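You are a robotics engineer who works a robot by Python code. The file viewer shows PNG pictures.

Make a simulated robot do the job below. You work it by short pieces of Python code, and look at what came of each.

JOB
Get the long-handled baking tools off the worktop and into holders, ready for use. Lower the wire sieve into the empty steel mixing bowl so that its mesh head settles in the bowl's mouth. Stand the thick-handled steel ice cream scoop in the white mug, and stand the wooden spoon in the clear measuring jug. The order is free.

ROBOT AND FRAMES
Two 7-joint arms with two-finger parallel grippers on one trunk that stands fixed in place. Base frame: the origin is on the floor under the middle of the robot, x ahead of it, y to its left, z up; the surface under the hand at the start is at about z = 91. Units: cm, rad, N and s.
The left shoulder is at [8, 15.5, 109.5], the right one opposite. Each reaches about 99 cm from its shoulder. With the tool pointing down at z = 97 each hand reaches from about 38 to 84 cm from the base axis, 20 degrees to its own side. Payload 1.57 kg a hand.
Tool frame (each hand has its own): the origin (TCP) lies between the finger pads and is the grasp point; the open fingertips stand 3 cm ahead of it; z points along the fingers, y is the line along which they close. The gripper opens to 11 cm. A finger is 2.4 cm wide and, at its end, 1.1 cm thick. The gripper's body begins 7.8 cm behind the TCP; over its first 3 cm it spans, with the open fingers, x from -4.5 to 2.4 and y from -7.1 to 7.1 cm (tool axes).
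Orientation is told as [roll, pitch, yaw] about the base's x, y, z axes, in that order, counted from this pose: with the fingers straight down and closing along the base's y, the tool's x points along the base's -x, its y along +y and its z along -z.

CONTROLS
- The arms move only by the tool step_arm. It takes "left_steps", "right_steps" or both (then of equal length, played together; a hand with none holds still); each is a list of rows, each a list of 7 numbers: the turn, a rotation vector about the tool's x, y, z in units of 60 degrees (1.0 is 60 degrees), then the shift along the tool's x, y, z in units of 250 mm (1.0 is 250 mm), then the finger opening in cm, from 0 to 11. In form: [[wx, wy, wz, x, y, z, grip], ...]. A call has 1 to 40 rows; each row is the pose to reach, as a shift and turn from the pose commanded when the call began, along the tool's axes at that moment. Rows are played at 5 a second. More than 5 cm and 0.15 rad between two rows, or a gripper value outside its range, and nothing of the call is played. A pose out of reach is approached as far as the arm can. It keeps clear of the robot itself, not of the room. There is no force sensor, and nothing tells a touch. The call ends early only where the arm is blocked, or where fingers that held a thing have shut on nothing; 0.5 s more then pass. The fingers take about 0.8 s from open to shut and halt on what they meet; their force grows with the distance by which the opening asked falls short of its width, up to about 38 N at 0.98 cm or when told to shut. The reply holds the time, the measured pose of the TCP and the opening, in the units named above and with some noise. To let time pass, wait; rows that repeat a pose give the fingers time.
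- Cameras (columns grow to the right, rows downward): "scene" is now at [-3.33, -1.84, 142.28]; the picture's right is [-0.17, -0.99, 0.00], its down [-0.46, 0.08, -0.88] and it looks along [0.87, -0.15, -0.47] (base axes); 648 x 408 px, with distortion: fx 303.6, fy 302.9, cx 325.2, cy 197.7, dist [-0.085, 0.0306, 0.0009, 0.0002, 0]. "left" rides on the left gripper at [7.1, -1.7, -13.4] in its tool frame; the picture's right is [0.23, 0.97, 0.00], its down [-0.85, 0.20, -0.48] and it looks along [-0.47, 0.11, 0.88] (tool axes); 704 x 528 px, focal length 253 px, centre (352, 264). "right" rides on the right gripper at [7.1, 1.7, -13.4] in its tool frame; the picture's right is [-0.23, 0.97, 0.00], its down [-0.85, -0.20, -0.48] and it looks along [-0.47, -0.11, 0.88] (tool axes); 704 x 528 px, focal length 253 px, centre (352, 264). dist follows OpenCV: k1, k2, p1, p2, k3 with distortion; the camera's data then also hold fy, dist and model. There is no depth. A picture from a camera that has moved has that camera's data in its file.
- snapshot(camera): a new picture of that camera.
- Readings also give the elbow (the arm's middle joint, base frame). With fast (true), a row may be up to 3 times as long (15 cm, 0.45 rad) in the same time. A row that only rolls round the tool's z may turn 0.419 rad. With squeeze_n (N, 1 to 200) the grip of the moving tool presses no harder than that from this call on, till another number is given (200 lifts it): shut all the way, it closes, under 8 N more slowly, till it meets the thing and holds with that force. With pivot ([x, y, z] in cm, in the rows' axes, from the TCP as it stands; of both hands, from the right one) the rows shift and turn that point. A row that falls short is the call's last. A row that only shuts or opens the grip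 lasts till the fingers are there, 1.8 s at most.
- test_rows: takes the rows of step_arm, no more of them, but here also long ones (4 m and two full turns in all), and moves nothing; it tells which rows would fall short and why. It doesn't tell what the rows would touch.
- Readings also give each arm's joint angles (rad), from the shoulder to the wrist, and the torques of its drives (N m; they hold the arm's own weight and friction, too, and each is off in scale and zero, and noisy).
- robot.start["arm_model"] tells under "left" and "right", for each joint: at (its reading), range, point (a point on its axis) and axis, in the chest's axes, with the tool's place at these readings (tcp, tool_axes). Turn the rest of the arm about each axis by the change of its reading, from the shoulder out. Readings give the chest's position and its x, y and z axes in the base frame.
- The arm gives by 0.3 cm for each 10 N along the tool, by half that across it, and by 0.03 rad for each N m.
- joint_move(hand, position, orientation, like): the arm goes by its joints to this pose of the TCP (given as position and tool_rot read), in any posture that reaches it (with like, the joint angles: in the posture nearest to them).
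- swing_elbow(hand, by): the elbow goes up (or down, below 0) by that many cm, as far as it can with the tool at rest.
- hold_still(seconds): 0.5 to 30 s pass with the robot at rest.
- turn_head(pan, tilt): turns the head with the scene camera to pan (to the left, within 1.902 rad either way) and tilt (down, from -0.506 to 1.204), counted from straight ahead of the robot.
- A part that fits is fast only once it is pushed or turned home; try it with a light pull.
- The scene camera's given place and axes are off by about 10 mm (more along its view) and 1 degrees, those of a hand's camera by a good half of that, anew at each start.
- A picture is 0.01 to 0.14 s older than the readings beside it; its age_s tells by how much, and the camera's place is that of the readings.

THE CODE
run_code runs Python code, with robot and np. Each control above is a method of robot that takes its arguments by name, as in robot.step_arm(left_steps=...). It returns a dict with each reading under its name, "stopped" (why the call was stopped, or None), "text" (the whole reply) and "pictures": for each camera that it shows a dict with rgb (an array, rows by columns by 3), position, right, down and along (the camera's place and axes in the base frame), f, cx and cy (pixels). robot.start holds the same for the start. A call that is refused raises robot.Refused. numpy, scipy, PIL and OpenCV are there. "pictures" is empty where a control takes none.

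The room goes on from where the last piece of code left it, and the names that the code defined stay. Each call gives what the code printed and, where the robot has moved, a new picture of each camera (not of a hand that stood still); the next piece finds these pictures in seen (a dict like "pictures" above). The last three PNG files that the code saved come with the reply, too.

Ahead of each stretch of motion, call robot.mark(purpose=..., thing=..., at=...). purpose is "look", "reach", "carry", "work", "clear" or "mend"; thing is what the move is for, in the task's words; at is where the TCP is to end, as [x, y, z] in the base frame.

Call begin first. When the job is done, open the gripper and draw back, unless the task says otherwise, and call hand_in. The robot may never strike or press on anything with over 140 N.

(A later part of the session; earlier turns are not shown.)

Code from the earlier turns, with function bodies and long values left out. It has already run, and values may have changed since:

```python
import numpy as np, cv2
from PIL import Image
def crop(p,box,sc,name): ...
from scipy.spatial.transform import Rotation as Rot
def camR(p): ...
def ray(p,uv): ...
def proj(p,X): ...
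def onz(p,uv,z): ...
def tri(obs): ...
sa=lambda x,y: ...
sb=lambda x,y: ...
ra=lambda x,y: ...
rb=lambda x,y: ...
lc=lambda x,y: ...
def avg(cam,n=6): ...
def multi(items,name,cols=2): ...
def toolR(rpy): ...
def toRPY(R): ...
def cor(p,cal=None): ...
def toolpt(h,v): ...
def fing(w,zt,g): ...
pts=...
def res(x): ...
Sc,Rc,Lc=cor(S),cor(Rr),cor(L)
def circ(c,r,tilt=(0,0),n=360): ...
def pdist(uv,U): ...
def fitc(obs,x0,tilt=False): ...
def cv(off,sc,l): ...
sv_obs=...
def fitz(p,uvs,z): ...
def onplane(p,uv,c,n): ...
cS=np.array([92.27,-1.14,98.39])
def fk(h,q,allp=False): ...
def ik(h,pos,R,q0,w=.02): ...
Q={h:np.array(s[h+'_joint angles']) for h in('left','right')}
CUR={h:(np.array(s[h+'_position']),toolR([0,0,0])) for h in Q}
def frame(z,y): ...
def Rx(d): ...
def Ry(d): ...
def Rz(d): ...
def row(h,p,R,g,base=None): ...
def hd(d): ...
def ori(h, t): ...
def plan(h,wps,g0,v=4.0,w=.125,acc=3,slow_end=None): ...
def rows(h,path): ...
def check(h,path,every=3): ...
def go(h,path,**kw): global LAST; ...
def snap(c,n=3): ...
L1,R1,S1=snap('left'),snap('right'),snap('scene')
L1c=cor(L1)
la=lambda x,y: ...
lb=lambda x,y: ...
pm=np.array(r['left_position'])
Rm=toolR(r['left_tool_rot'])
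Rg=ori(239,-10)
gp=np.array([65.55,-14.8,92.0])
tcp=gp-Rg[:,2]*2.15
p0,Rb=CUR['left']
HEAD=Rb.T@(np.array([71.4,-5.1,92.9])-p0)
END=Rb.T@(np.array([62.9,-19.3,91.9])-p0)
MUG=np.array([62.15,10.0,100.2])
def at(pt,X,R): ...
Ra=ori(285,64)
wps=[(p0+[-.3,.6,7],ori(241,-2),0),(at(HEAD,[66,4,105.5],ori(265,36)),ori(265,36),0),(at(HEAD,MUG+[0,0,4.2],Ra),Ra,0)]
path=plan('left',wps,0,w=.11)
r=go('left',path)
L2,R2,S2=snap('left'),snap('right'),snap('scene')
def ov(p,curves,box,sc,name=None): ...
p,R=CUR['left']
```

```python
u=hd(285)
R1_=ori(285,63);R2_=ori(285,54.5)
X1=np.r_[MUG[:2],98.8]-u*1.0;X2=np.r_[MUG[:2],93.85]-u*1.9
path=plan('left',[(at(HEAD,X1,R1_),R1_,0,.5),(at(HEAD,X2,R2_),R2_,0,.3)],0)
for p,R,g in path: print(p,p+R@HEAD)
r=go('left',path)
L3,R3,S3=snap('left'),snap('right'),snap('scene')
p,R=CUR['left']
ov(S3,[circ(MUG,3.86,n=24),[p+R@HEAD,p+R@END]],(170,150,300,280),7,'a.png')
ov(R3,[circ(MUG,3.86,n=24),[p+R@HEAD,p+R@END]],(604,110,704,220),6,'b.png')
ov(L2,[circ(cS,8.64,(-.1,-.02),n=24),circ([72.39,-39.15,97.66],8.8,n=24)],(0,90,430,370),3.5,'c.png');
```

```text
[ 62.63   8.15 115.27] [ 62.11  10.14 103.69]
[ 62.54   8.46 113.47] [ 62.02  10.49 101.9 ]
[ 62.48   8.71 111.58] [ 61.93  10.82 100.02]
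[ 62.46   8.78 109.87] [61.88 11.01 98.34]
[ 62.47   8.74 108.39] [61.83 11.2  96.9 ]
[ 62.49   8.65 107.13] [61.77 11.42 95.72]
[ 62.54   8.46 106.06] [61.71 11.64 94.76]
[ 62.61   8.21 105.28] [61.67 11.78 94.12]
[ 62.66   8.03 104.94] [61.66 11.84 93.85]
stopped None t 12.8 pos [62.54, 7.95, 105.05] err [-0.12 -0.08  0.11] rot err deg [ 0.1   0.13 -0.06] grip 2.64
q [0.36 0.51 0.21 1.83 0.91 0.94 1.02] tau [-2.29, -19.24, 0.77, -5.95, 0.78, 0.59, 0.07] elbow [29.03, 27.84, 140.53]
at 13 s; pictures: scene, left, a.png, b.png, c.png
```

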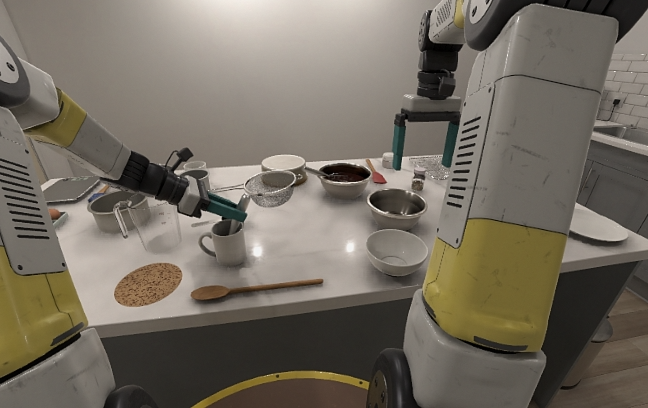

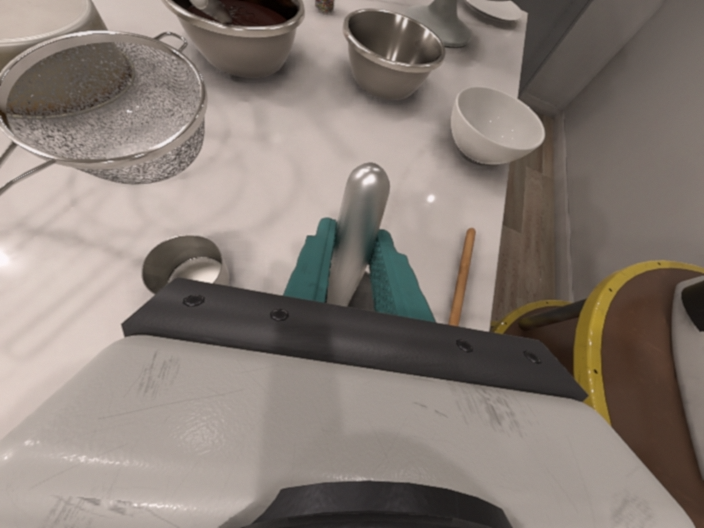

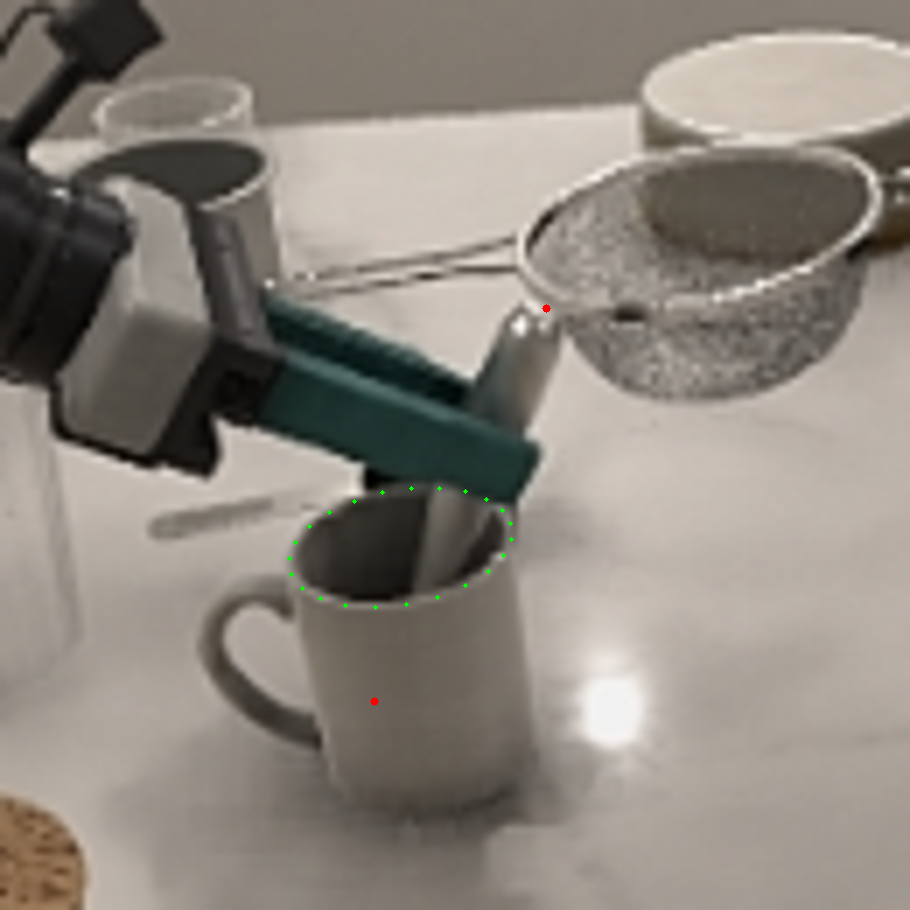

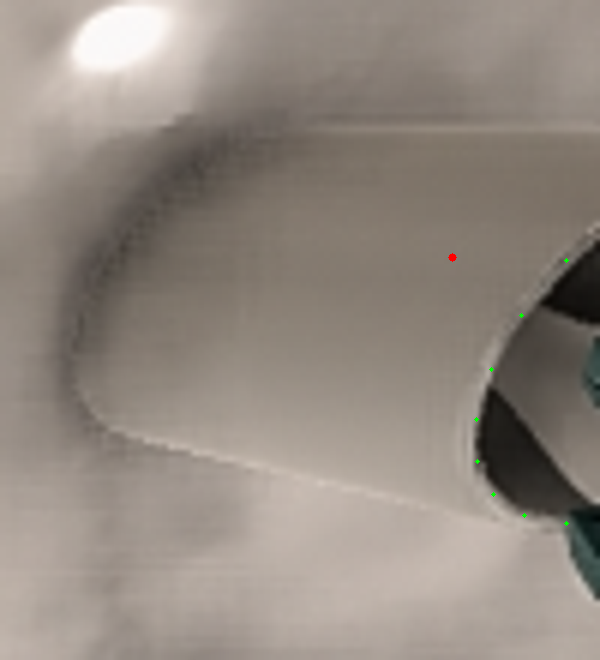

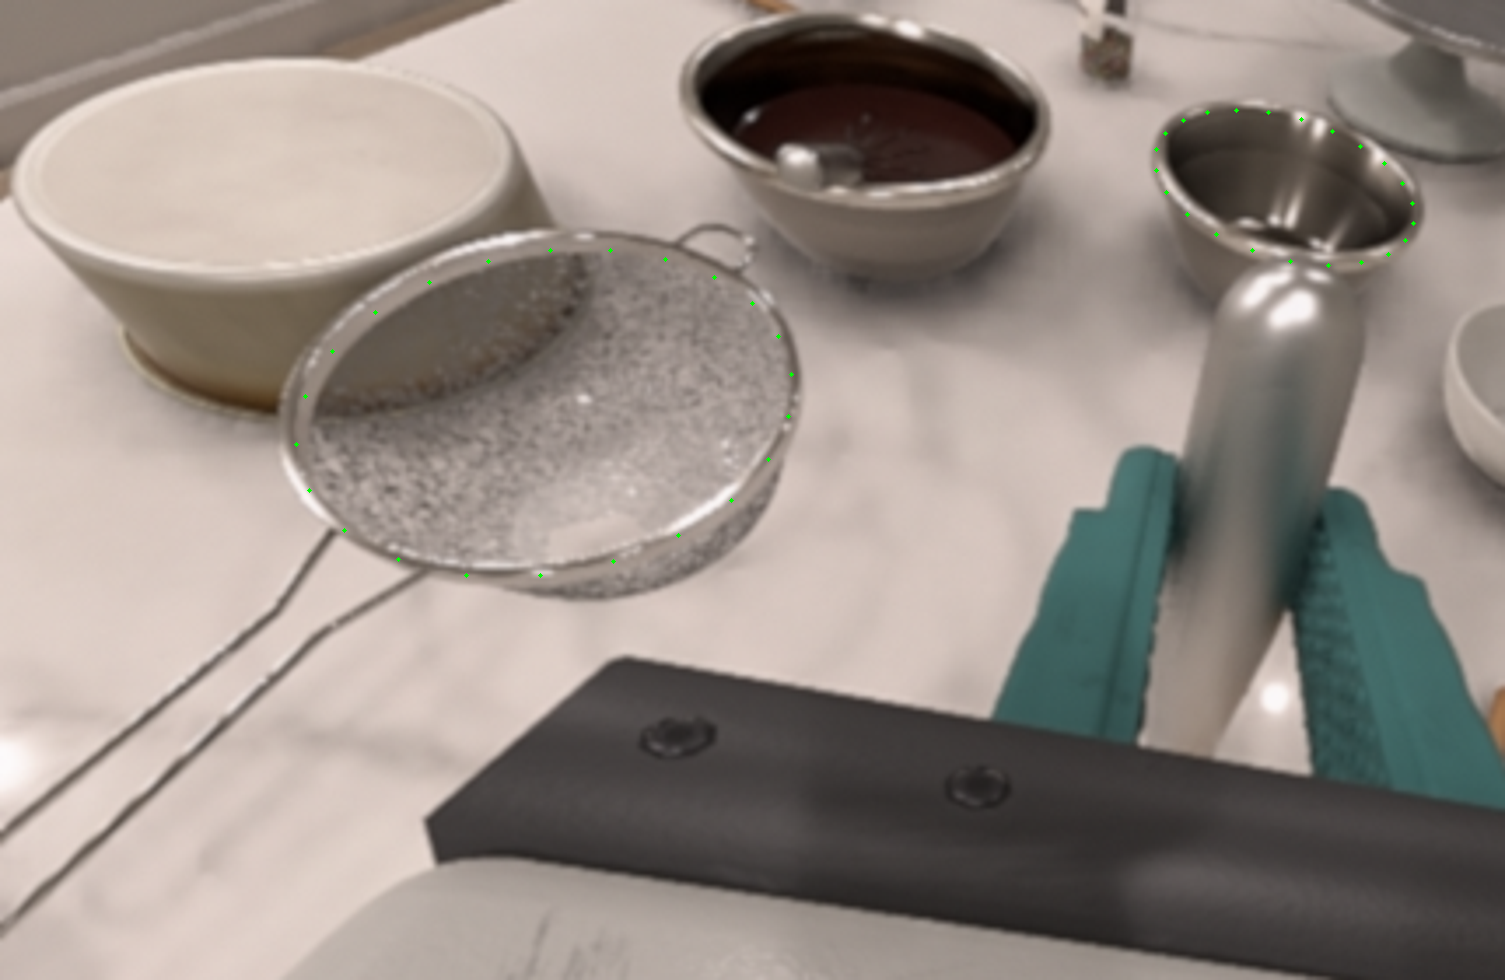

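```python
L2c,L3c=cor(L2),cor(L3)
l2=lambda x,y:(x/3.5,90+y/3.5)
sv2=sv_obs+[(L2c,[l2(*a) for a in [(283,420),(320,335),(430,260),(540,234),(660,243),(755,290),(798,380),(765,465),(690,527),(540,568),(420,563),(330,517)]])]
xs,e=fitc(sv2,[92,-1,98.4,8.6,-.1,0],True);print(xs,xs[4:]*57.3,e)
r9=lambda x,y:(570+x/9,285+y/9); s10=lambda x,y:(190+x/10,155+y/10)
print('far root',tri([(L2c,l2(336,527)),(Rc,r9(420,478)),(Sc,s10(545,292))]))
print('near root',tri([(L2c,l2(428,570)),(Rc,r9(440,352)),(Sc,s10(545,333))]))
print('far kink',tri([(L2c,l2(276,610)),(Rc,r9(540,415))]))
print('near kink',tri([(L2c,l2(322,633)),(Rc,r9(575,345))]))
print('hook',tri([(L2c,l2(735,228)),(L3c,(178,35))]))
cS=xs[:3];nS=Rot.from_rotvec([xs[4],xs[5],0]).apply([0,0,1])
for a in [(276,610),(322,633),(150,714),(190,751),(0,836),(0,930)]: print(onplane(L2c,l2(*a),cS,nS))
ov(L3,[circ(cS,xs[3],xs[4:],n=24),circ([72.39,-39.15,97.66],8.8,n=24)],(0,0,460,220),3.3,'c.png');
```

```text
[92.57 -1.46 98.54  8.95 -0.11 -0.03] [-6.33 -1.67] 0.7975309838148569
far root (array([93.81,  7.55, 97.73]), [array([1.2, 2.3]), array([-0.9, -0.1]), array([ 0. , -0.9])])
near root (array([90.39,  7.42, 97.53]), [array([0.5, 0.8]), array([-0.3,  0.1]), array([-0. , -0.3])])
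far kink (array([93.49, 10.6 , 97.04]), [array([0.4, 0.3]), array([0.1, 0.3])])
near kink (array([91.47, 10.69, 97.13]), [array([0.7, 0.5]), array([0.2, 0.5])])
hook (array([ 92.68, -12.57,  99.78]), [array([-0.6,  0.2]), array([ 0.8, -0.2])])
[93.37 10.62 97.22]
[91.56 10.67 97.16]
[93.53 14.89 96.75]
[91.62 15.33 96.65]
[93.74 19.2  96.28]
[91.49 21.07 96.01]
at 13 s; pictures: c.png
```

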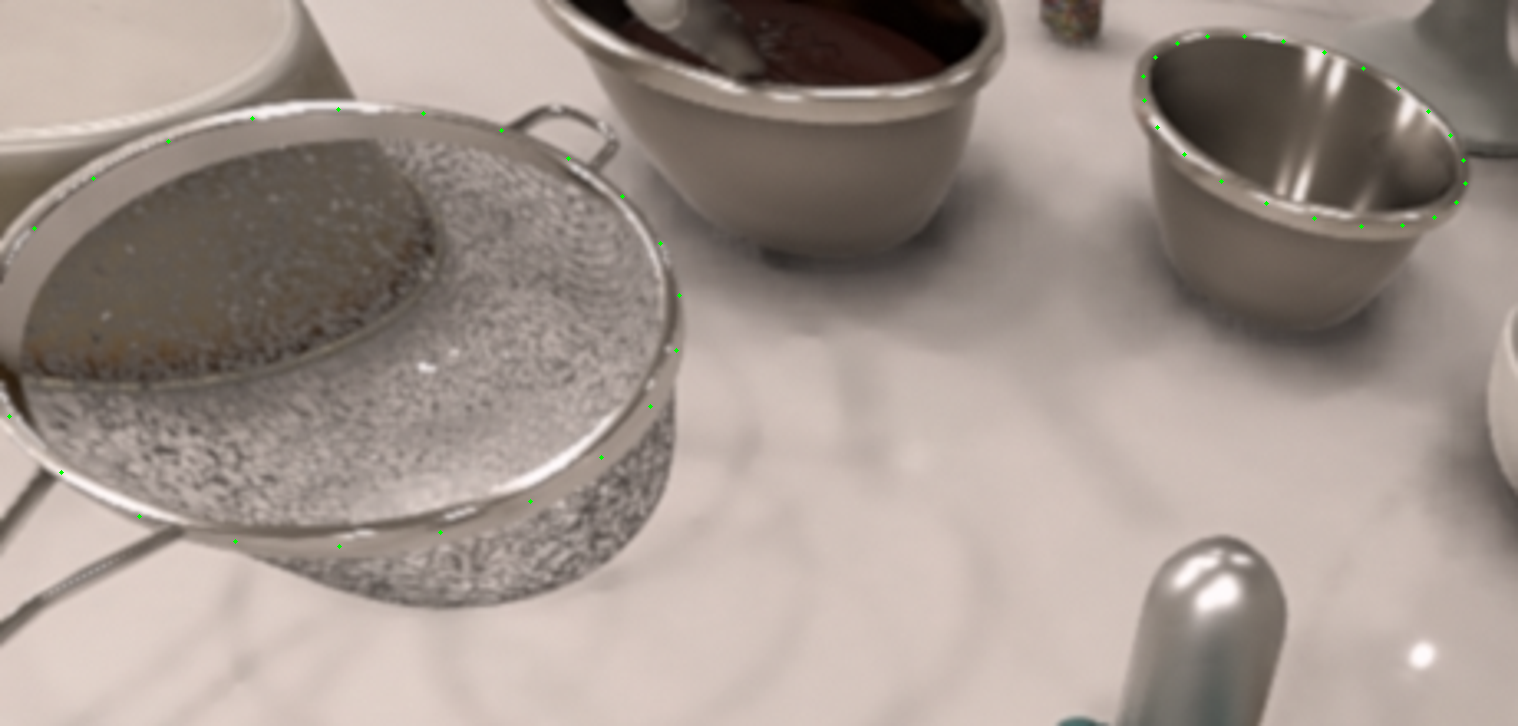

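```python
GPT=np.array([0,0,1.0])
PIV=np.array([92.55,-1.2])
def sieve_pose(f):
    a=90.3+30*f;X=np.r_[PIV+14.6*hd(a)[:2],96.9]
    R=Ry(-15*(1-f))@ori(295.3+5*f,35)
    return at(GPT,X,R),R
for f in (0,.25,.5,.75,1):
    p,R=sieve_pose(f);q,e=ik('left',p,R,Q['left'],.1);print(f,p,R[:,1],q,round(e,2),fk('left',q,True)[2][[3,5]].round().tolist())
p0,Rb=CUR['left']
pg,Rgs=sieve_pose(0);pre=pg-Rgs[:,2]*5.5
rel=[(p0,Rb,3.6),(p0,Rb,5.5)]
path=plan('left',[(p0-Rb[:,2]*5+[0,0,1.5],Rb,6.5,.7),(np.array([75,16.5,110.5]),Ry(-6)@ori(290,45),7),(pre,Rgs,7)],5.5)
check('left',path+[(pg,Rgs,7),(*sieve_pose(.5),5),(*sieve_pose(1),3)],1)
```

```text
0 [92.02 13.92 97.63] [-0.87 -0.43 -0.23] [ 0.12  1.28 -0.09  0.4   0.64  1.09  1.57] 0.01 [[46.0, 21.0, 116.0], [81.0, 27.0, 115.0]]
0.25 [90.16 13.78 97.65] [-0.88 -0.45 -0.17] [ 0.11  1.19 -0.1   0.58  0.64  1.05  1.58] 0.0 [[46.0, 21.0, 120.0], [80.0, 26.0, 116.0]]
0.5 [88.33 13.39 97.68] [-0.88 -0.47 -0.12] [ 0.09  1.13 -0.12  0.69  0.63  1.05  1.62] 0.0 [[45.0, 21.0, 122.0], [79.0, 26.0, 117.0]]
0.75 [86.56 12.76 97.7 ] [-0.87 -0.49 -0.06] [ 0.07  1.08 -0.13  0.77  0.62  1.05  1.67] 0.0 [[44.0, 21.0, 124.0], [78.0, 25.0, 117.0]]
1 [84.89 11.9  97.72] [-0.86 -0.5   0.  ] [ 0.04  1.05 -0.15  0.84  0.61  1.06  1.72] 0.0 [[44.0, 20.0, 125.0], [78.0, 24.0, 118.0]]
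16 every row is in reach
0 [ 62.38   8.45 105.5 ] q [0.36 0.5  0.2  1.82 0.9  0.95 1.03] e0.0 elb [ 29.  28. 140.] wr [ 57.  28. 120.]
1 [ 61.87   9.61 107.05] q [0.38 0.47 0.2  1.81 0.88 0.99 1.05] e0.0 elb [ 28.  28. 141.] wr [ 57.  29. 121.]
2 [ 61.61  11.52 109.09] q [0.4  0.44 0.18 1.79 0.86 1.06 1.08] e0.0 elb [ 27.  28. 142.] wr [ 56.  31. 123.]
3 [ 63.66  13.69 109.9 ] q [0.4  0.47 0.16 1.69 0.82 1.09 1.13] e0.0 elb [ 28.  28. 141.] wr [ 58.  32. 124.]
4 [ 67.17  14.99 110.22] q [0.37 0.52 0.14 1.57 0.77 1.09 1.19] e0.0 elb [ 30.  28. 140.] wr [ 61.  33. 125.]
5 [ 70.93  15.95 110.41] q [0.33 0.58 0.11 1.43 0.73 1.09 1.26] e0.0 elb [ 32.  28. 139.] wr [ 64.  33. 126.]
6 [ 74.77  16.49 110.5 ] q [0.29 0.66 0.08 1.28 0.69 1.09 1.33] e0.0 elb [ 34.  27. 137.] wr [ 67.  33. 127.]
7 [ 78.58  16.61 109.86] q [0.24 0.74 0.06 1.14 0.66 1.08 1.39] e0.0 elb [ 37.  26. 135.] wr [ 70.  32. 127.]
8 [ 82.06  16.69 108.15] q [0.21 0.83 0.03 1.01 0.63 1.07 1.43] e0.0 elb [ 39.  26. 132.] wr [ 73.  31. 125.]
9 [ 85.18  16.74 105.83] q [0.19 0.93 0.01 0.88 0.62 1.05 1.46] e0.0 elb [ 41.  25. 129.] wr [ 75.  30. 123.]
10 [ 87.6   16.76 103.62] q [ 0.18  1.02 -0.01  0.77  0.61  1.04  1.48] e0.0 elb [ 43.  24. 126.] wr [ 77.  30. 121.]
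11 [ 89.02  16.77 102.19] q [ 0.17  1.08 -0.02  0.69  0.6   1.04  1.5 ] e0.0 elb [ 44.  24. 124.] wr [ 78.  30. 120.]
12 [ 89.56  16.77 101.63] q [ 0.16  1.1  -0.02  0.65  0.59  1.04  1.51] e0.0 elb [ 44.  24. 123.] wr [ 79.  29. 119.]
13 [92.02 13.92 97.63] q [ 0.13  1.28 -0.04  0.39  0.58  1.08  1.58] e0.0 elb [ 46.  22. 116.] wr [ 81.  27. 115.]
14 [88.33 13.39 97.68] q [ 0.11  1.13 -0.06  0.69  0.58  1.04  1.64] e0.0 elb [ 45.  22. 122.] wr [ 79.  26. 117.]
15 [84.89 11.9  97.72] q [ 0.06  1.05 -0.1   0.84  0.56  1.05  1.74] e0.0 elb [ 44.  21. 125.] wr [ 78.  24. 118.]
at 13 s; pictures: scene
```

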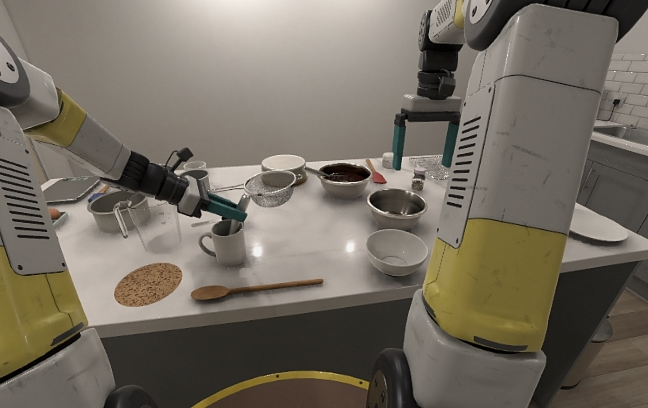

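```python
def sieve_pose(f):
    a=90.3+30*f;X=np.r_[PIV+14.6*hd(a)[:2],96.9]
    R=Ry(-17*(1-f))@ori(293.3+7*f,35)
    return at(GPT,X,R),R
pg,Rgs=sieve_pose(0);pre=pg-Rgs[:,2]*5.5
back=np.array([62.3,13,110.])
robot.mark(purpose='clear',thing='ice cream scoop',at=back.tolist())
r=go('left',[(p0,Rb,5.5)]+plan('left',[(p0-Rb[:,2]*3+[0,0,1],Rb,6,.7),(back,Rb,6.5)],5.5))
robot.mark(purpose='reach',thing='wire sieve',at=pg.tolist())
r=go('left',plan('left',[(np.array([76,16,110]),Ry(-7)@ori(289,45),7),(pre,Rgs,7)],6.5))
L4,R4,S4=snap('left'),snap('right'),snap('scene')
HL=np.array([[92.45,y,97.15-.11*(y-10.6)] for y in np.arange(10.6,22,1)])
ov(L4,[circ(cS,xs[3],xs[4:],n=24),HL,[pg+Rgs@GPT]],(180,0,520,340),3.3,'a.png')
crop(S4,(170,130,330,280),6,'b.png')
crop(R4,(554,100,704,400),4,'c.png')
```

```text
stopped None t 14.7 pos [62.25, 13.14, 110.04] err [-0.05  0.14  0.04] rot err deg [ 0.23 -0.15  0.07] grip 6.43
q [0.41 0.43 0.17 1.75 0.84 1.1  1.1 ] tau [-2.45, -17.79, 0.9, -6.24, 0.87, 0.49, 0.07] elbow [26.5, 28.17, 142.01]
stopped None t 17.4 pos [89.4, 17.01, 101.59] err [-0.11  0.19  0.03] rot err deg [-0.11  0.17  0.04] grip 7.01
q [0.18 1.07 0.   0.71 0.61 1.   1.43] tau [-3.81, -28.5, 0.24, -7.42, 0.9, -0.3, 0.05] elbow [43.58, 24.18, 124.13]
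at 17 s; pictures: scene, left, a.png, b.png, c.png
```

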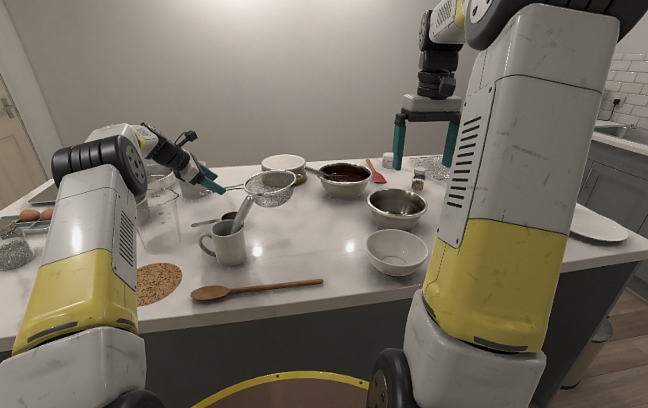

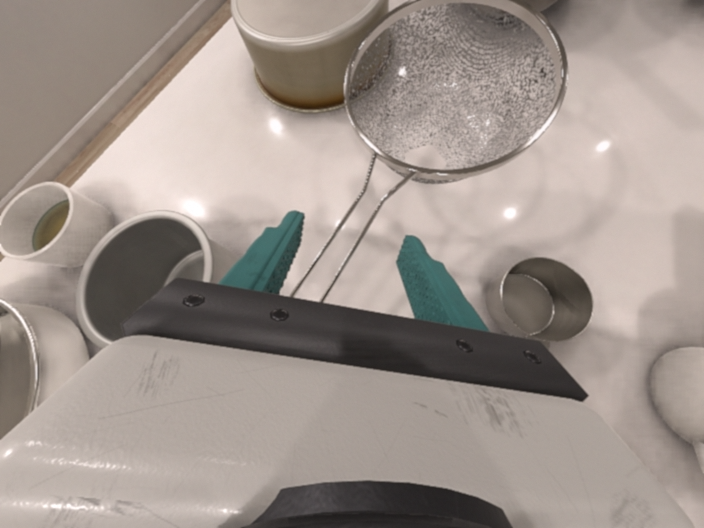

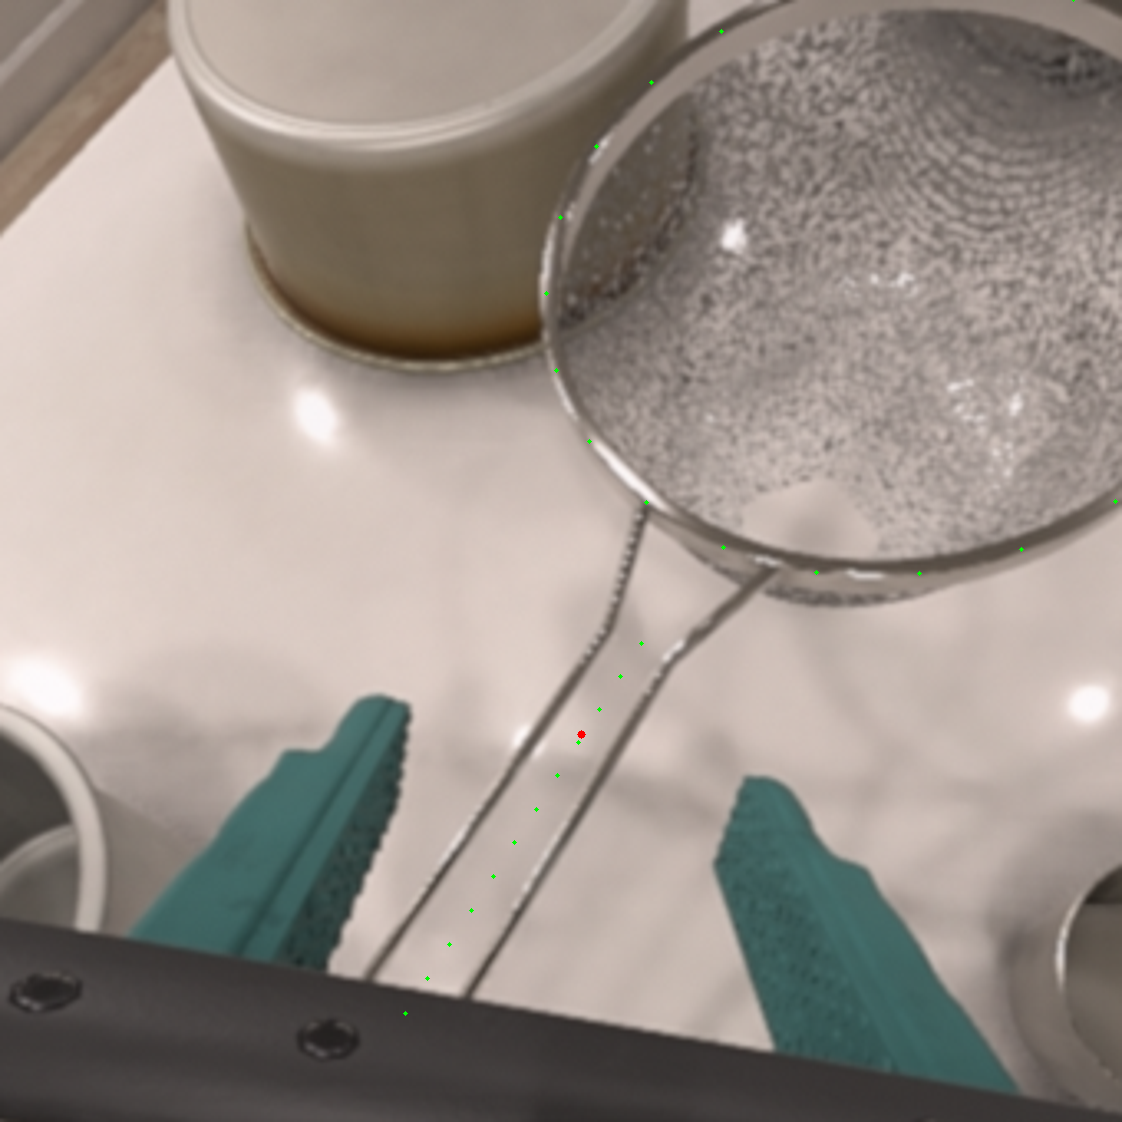

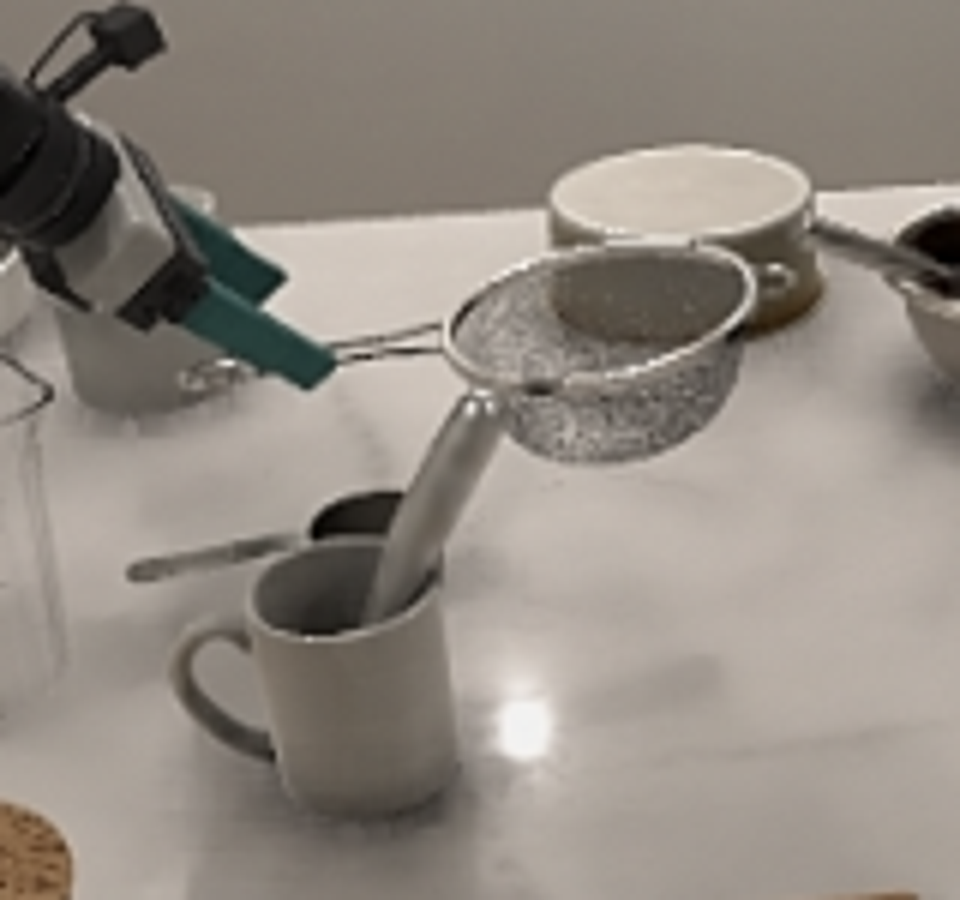

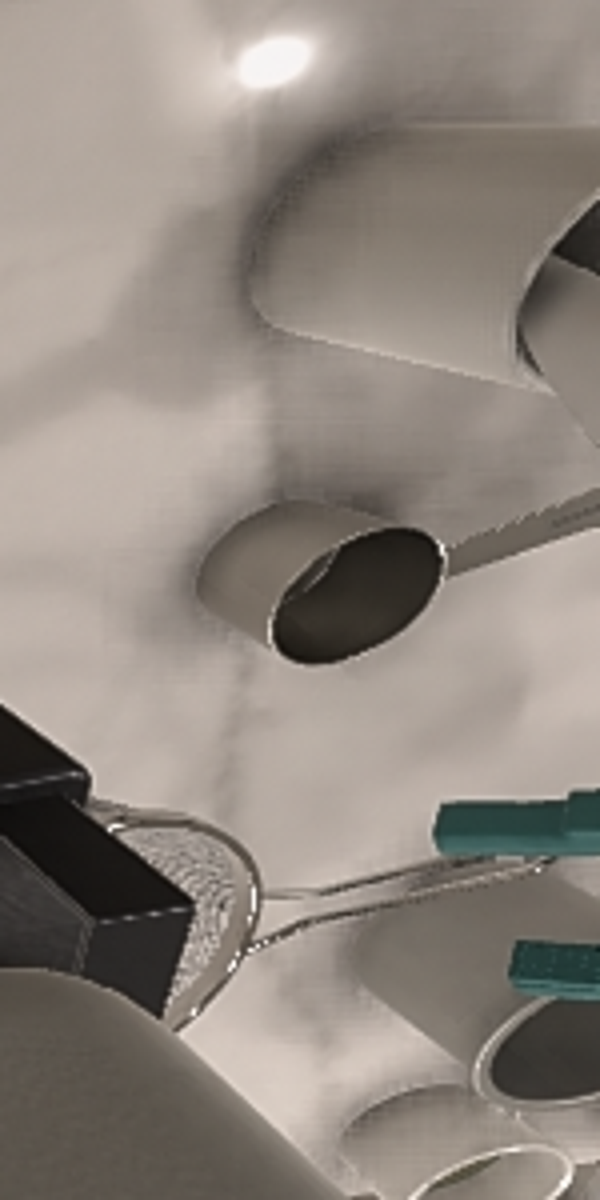

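```python
def need(f):
    p,R=sieve_pose(f);a=90.3+30*f;d=np.linspace(11.8,20,200)
    W=np.vstack([np.r_[PIV,0]+np.outer(d,hd(a))+sg*1.13*hd(a+90)+np.outer(97.15-.11*(d-11.8),[0,0,1]) for sg in(-1,1)])
    T=(W-p)@R;T=T[abs(T[:,0])<1.2];return T[:,1].min(),T[:,1].max(),T[:,2].min(),T[:,2].max()
for f in (0,.25,.5,.75,1): print(f,np.array(need(f)))
wps=[(pg,Rgs,5.8,.55)]+[(*sieve_pose(f),2*max(-need(f)[0],need(f)[1])+.8,.22) for f in (.15,.33,.5,.75,1)]
path=plan('left',wps,7)
for p,R,g in path: print(p,round(g,2))
print(robot.test_rows(left_steps=rows('left',path))['text'])
robot.mark(purpose='reach',thing='wire sieve',at=path[-1][0].tolist())
r=go('left',path)
L5,R5,S5=snap('left'),snap('right'),snap('scene')
crop(S5,(170,130,330,280),6,'b.png')
crop(R5,(554,250,704,400),6,'c.png')
```

```text
0 [-1.55  1.62 -0.01  2.13]
0.25 [-1.47  1.51  0.05  2.08]
0.5 [-1.36  1.39  0.16  1.97]
0.75 [-1.25  1.26  0.27  1.86]
1 [-1.13  1.13  0.41  1.7 ]
[ 89.9   16.45 101.05] 6.96
[90.8  15.5  99.74] 6.79
[91.69 14.42 98.25] 6.37
[91.66 13.9  97.62] 4.85
[91.05 13.88 97.63] 4.0
[90.44 13.83 97.64] 3.84
[89.84 13.73 97.65] 3.79
[89.24 13.62 97.66] 3.72
[88.65 13.48 97.67] 3.63
[88.06 13.32 97.68] 3.54
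[87.48 13.13 97.68] 3.46
[86.91 12.91 97.69] 3.38
[86.35 12.67 97.7 ] 3.3
[85.81 12.41 97.71] 3.21
[85.27 12.12 97.71] 3.12
[84.89 11.9  97.72] 3.06
every row is in reach
stopped None t 21.0 pos [84.73, 11.83, 97.61] err [-0.16 -0.07 -0.11] rot err deg [ 0.21 -0.15  0.13] grip 3.08
q [ 0.06  1.02 -0.09  0.88  0.56  1.03  1.73] tau [-3.8, -27.08, -0.97, -7.78, 0.57, -0.13, 0.11] elbow [43.44, 20.79, 126.25]
at 21 s; pictures: scene, left, b.png, c.png
```

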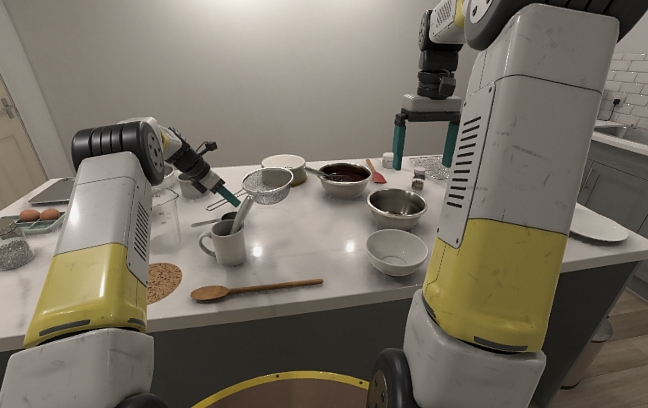

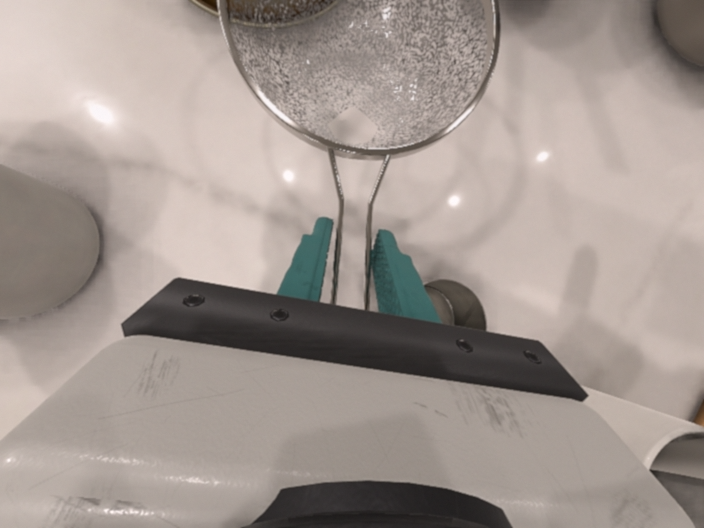

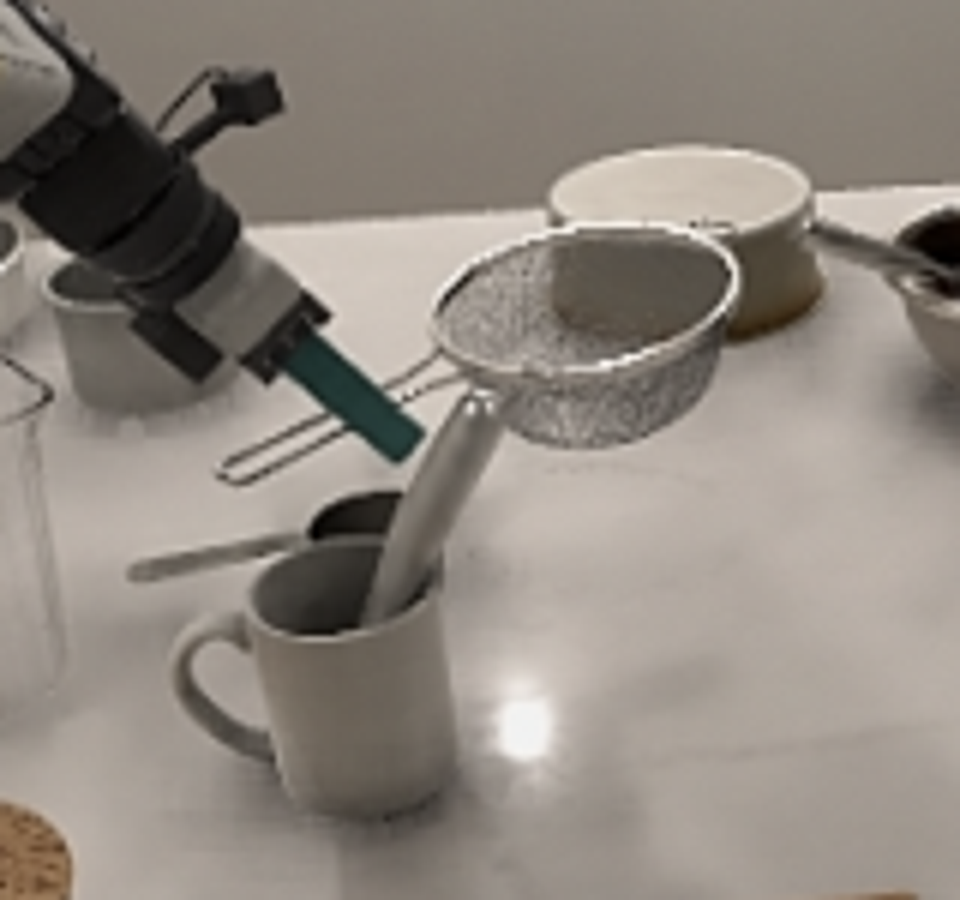

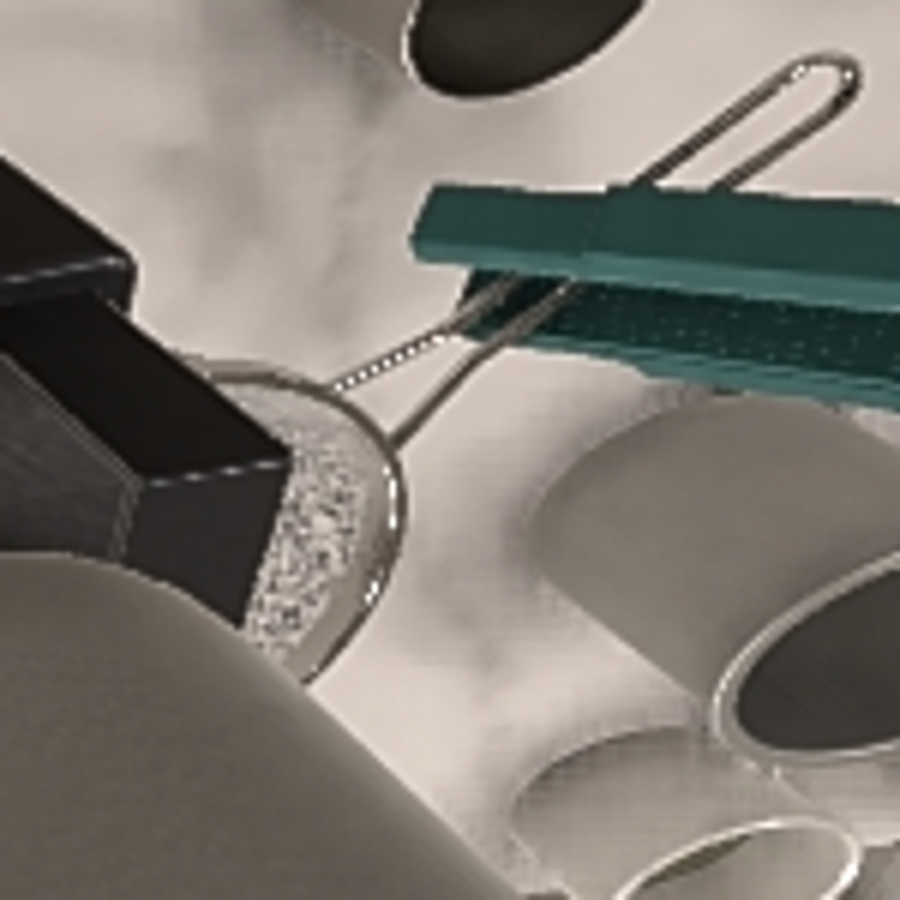

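```python
L5c,R5c,S5c=cor(L5),cor(R5),cor(S5)
obs=[(S5c,cv((170,130),6,[(436,320),(470,268),(560,232),(650,226),(715,243),(738,280),(700,330),(620,365),(540,372),(465,358)])),(L5c,[(222,10),(235,58),(262,101),(305,135),(367,151),(420,142),(465,114),(492,66),(497,20)]),(R5c,cv((554,250),6,[(220,373),(300,383),(370,425),(398,510),(372,600),(310,680)]))]
x5,e=fitc(obs,[93,-1,98.6,8.9,-.1,0],True);n5=Rot.from_rotvec([x5[4],x5[5],0]).apply([0,0,1]);print(x5,n5,e)
E5=tri([(S5c,(170+222/6,130+479/6)),(R5c,(554+848/6,250+60/6))]);print(E5)
d=E5[0]-x5[:3];print(np.degrees(np.arctan2(d[1],d[0])),np.linalg.norm(d))
p,R=CUR['left'];print(R.T@(x5[:3]-p),R.T@(E5[0]-p),R.T@n5)
```

```text
[94.72 -0.65 98.52  8.9  -0.08 -0.05] [-0.05  0.08  1.  ] 0.8383810672028443
(array([80.11, 18.3 , 95.86]), [array([0.1, 0.2]), array([0.5, 0.2])])
127.63689960728743 24.067396094688025
[13.39 -2.15  8.4 ] [-7.57  0.9  -3.03] [ 0.49  0.   -0.87]
at 21 s; pictures: none, as the robot has not moved
```

```python
p,R=CUR['left'];X=p+R@np.array([0,-.2,1.0])
Rn=ori(307,35);pn=at(GPT,X,Rn)
r=go('left',[((p+pn)/2,ori(303.7,35),3.06),(pn,Rn,2.7),(pn,Rn,0)])
L6,R6,S6=snap('left'),snap('right'),snap('scene')
crop(S6,(170,130,330,280),6,'b.png')
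crop(R6,(554,250,704,400),6,'c.png')
crop(L6,(200,0,560,320),3,'a.png')
```

```text
stopped None t 22.1 pos [84.94, 12.12, 97.87] err [-0.07  0.16  0.15] rot err deg [0.15 0.17 0.11] grip 2.58
q [ 0.04  0.98 -0.12  0.97  0.58  0.93  1.81] tau [-4.22, -26.79, -1.13, -8.13, 0.62, -0.14, 0.09] elbow [42.63, 19.99, 127.73]
at 22 s; pictures: scene, left, b.png, c.png, a.png
```

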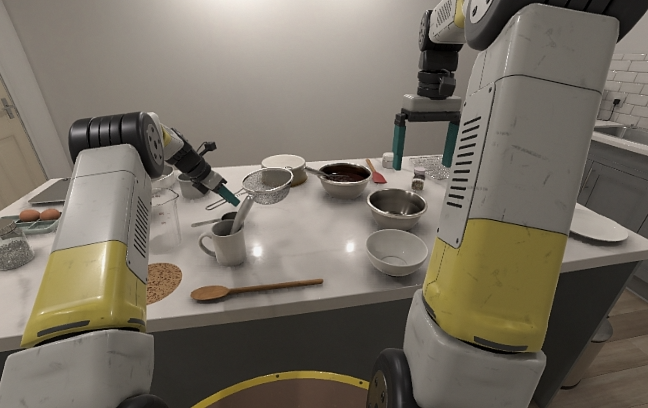

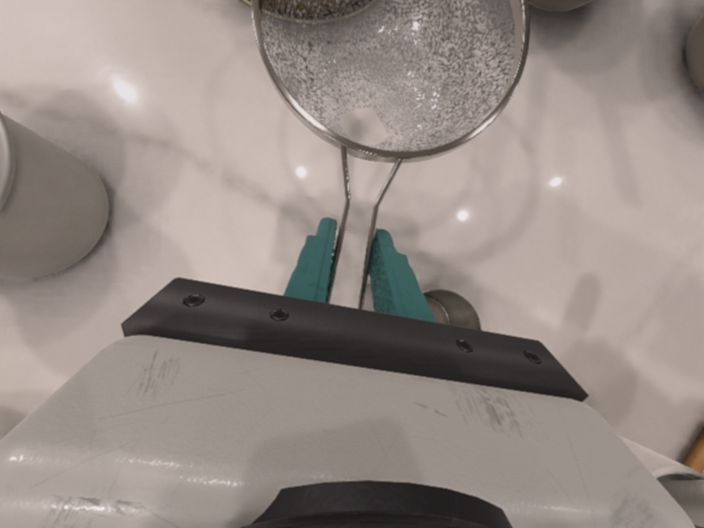

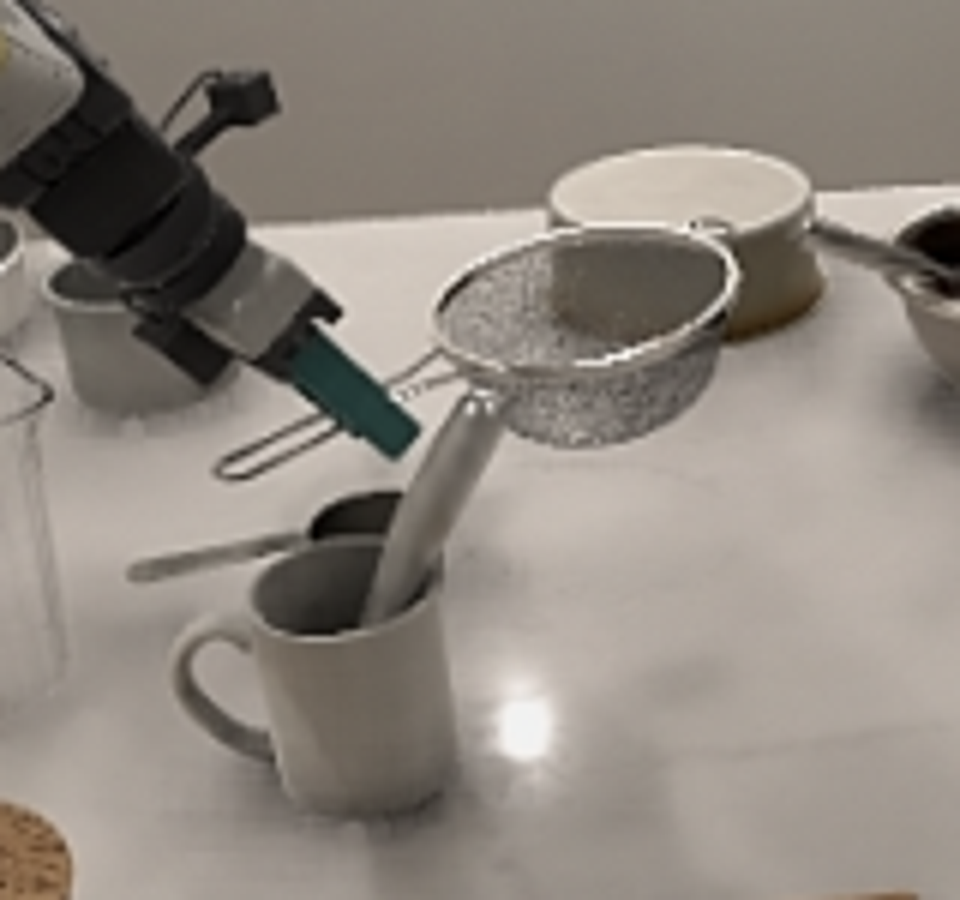

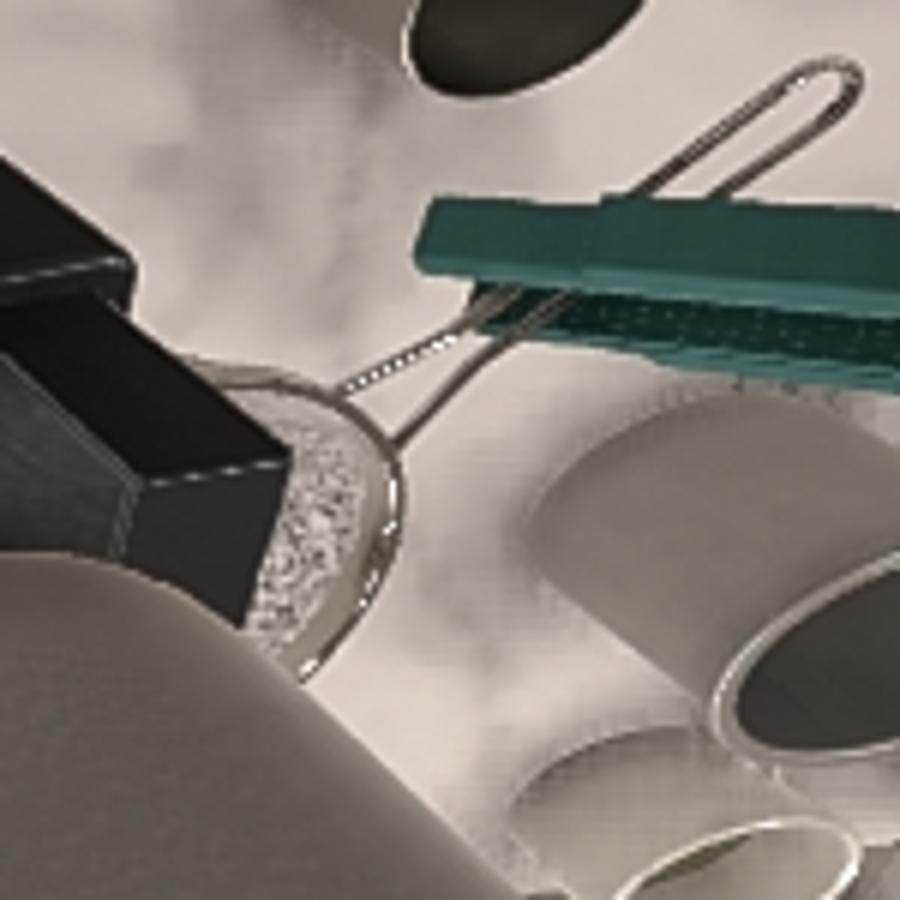

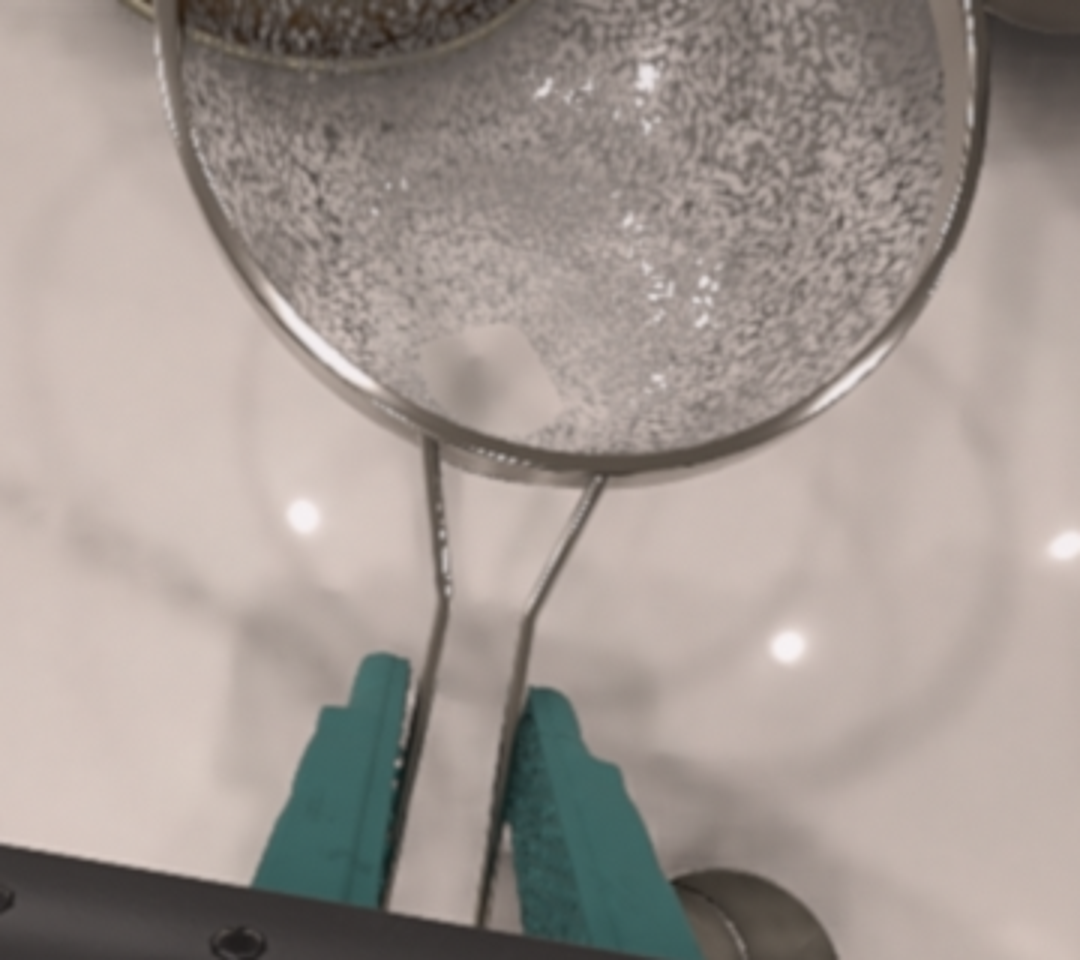

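```python
print('choc utensil',tri([(L2c,l2(798,162)),(Sc,sb(425,137))]))
SC=np.array([13.55,0,8.5]);SE=np.array([-7.6,0,-3.05])
p0,Rb=CUR['left'];print(p0+Rb@SC)
Rm_=ori(289,31)
path=plan('left',[(p0+[-.5,-.8,6],ori(305,34),0,.6),(at(SC,[81,-20,109],Rm_),Rm_,0,.8)],0)
check('left',path)
for p,R,g in path: print(p,p+R@SC,p+R@SE)
robot.mark(purpose='carry',thing='wire sieve',at=at(SC,[72.3,-39.1,100],ori(280,29.5)).tolist())
r=go('left',path)
L7,R7,S7=snap('left'),snap('right'),snap('scene')
p,R=CUR['left'];n=R@np.array([.49,0,-.87])
C=circ(p+R@SC,8.9,(-n[1],n[0]),n=24);B=circ([72.39,-39.15,97.66],8.8,n=24)
ov(S7,[C,B],(250,110,450,250),6,'a.png')
ov(L7,[C,B],(200,0,704,320),2.5,'b.png');
Image.fromarray(R7['rgb']).save('c.png')
```

```text
choc utensil (array([ 88.5 , -12.96, 104.41]), [array([0.1, 0.5]), array([ 0.1, -0.2])])
[94.63 -0.79 98.53]
11 every row is in reach
0 [85.   11.95 98.46] q [ 0.04  0.99 -0.12  0.94  0.58  0.95  1.82] e0.0 elb [ 43.  20. 127.] wr [ 77.  23. 118.]
3 [ 84.02  10.32 105.02] q [-0.01  0.93 -0.15  0.86  0.53  1.1   1.89] e0.0 elb [ 42.  19. 129.] wr [ 77.  21. 125.]
6 [ 80.05   3.02 108.46] q [-0.12  0.84 -0.14  0.97  0.48  1.11  1.88] e0.0 elb [ 40.  16. 133.] wr [ 74.  15. 129.]
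9 [ 76.16  -4.2  109.3 ] q [-0.23  0.78 -0.11  1.08  0.45  1.09  1.88] e0.0 elb [ 38.  13. 135.] wr [ 72.   8. 130.]
10 [ 75.79  -4.88 109.31] q [-0.24  0.78 -0.11  1.08  0.45  1.09  1.88] e0.0 elb [ 38.  13. 135.] wr [ 72.   7. 130.]
[85.   11.95 98.46] [94.6  -0.82 99.24] [80.21 18.33 96.61]
[ 84.92  11.81 100.44] [ 94.42  -1.03 101.14] [80.16 18.23 98.63]
[ 84.68  11.43 102.79] [ 93.98  -1.57 103.39] [ 80.02  17.93 101.04]
[ 84.02  10.32 105.02] [ 92.89  -2.99 105.44] [ 79.57  16.99 103.36]
[ 82.86   8.21 106.58] [ 91.18  -5.45 106.84] [ 78.69  15.07 104.99]
[ 81.5    5.7  107.69] [ 89.21  -8.31 107.82] [ 77.62  12.75 106.17]
[ 80.05   3.02 108.46] [ 87.14 -11.32 108.47] [ 76.48  10.25 107.  ]
[ 78.58   0.29 108.96] [ 85.03 -14.34 108.85] [ 75.33   7.68 107.56]
[ 77.14  -2.39 109.23] [ 82.94 -17.29 109.02] [ 74.2    5.14 107.88]
[ 76.16  -4.2  109.3 ] [ 81.53 -19.26 109.02] [ 73.45   3.42 107.99]
[ 75.79  -4.88 109.31] [ 81. -20. 109.] [ 73.16   2.77 108.01]
stopped None t 25.4 pos [75.64, -4.76, 109.5] err [-0.15  0.12  0.19] rot err deg [0.15 0.1  0.18] grip 2.53
q [-0.24  0.76 -0.12  1.1   0.45  1.08  1.88] tau [-3.46, -24.68, -0.57, -8.31, 0.95, -0.31, -0.02] elbow [36.79, 13.1, 135.96]
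at 26 s; pictures: scene, left, a.png, b.png, c.png
```

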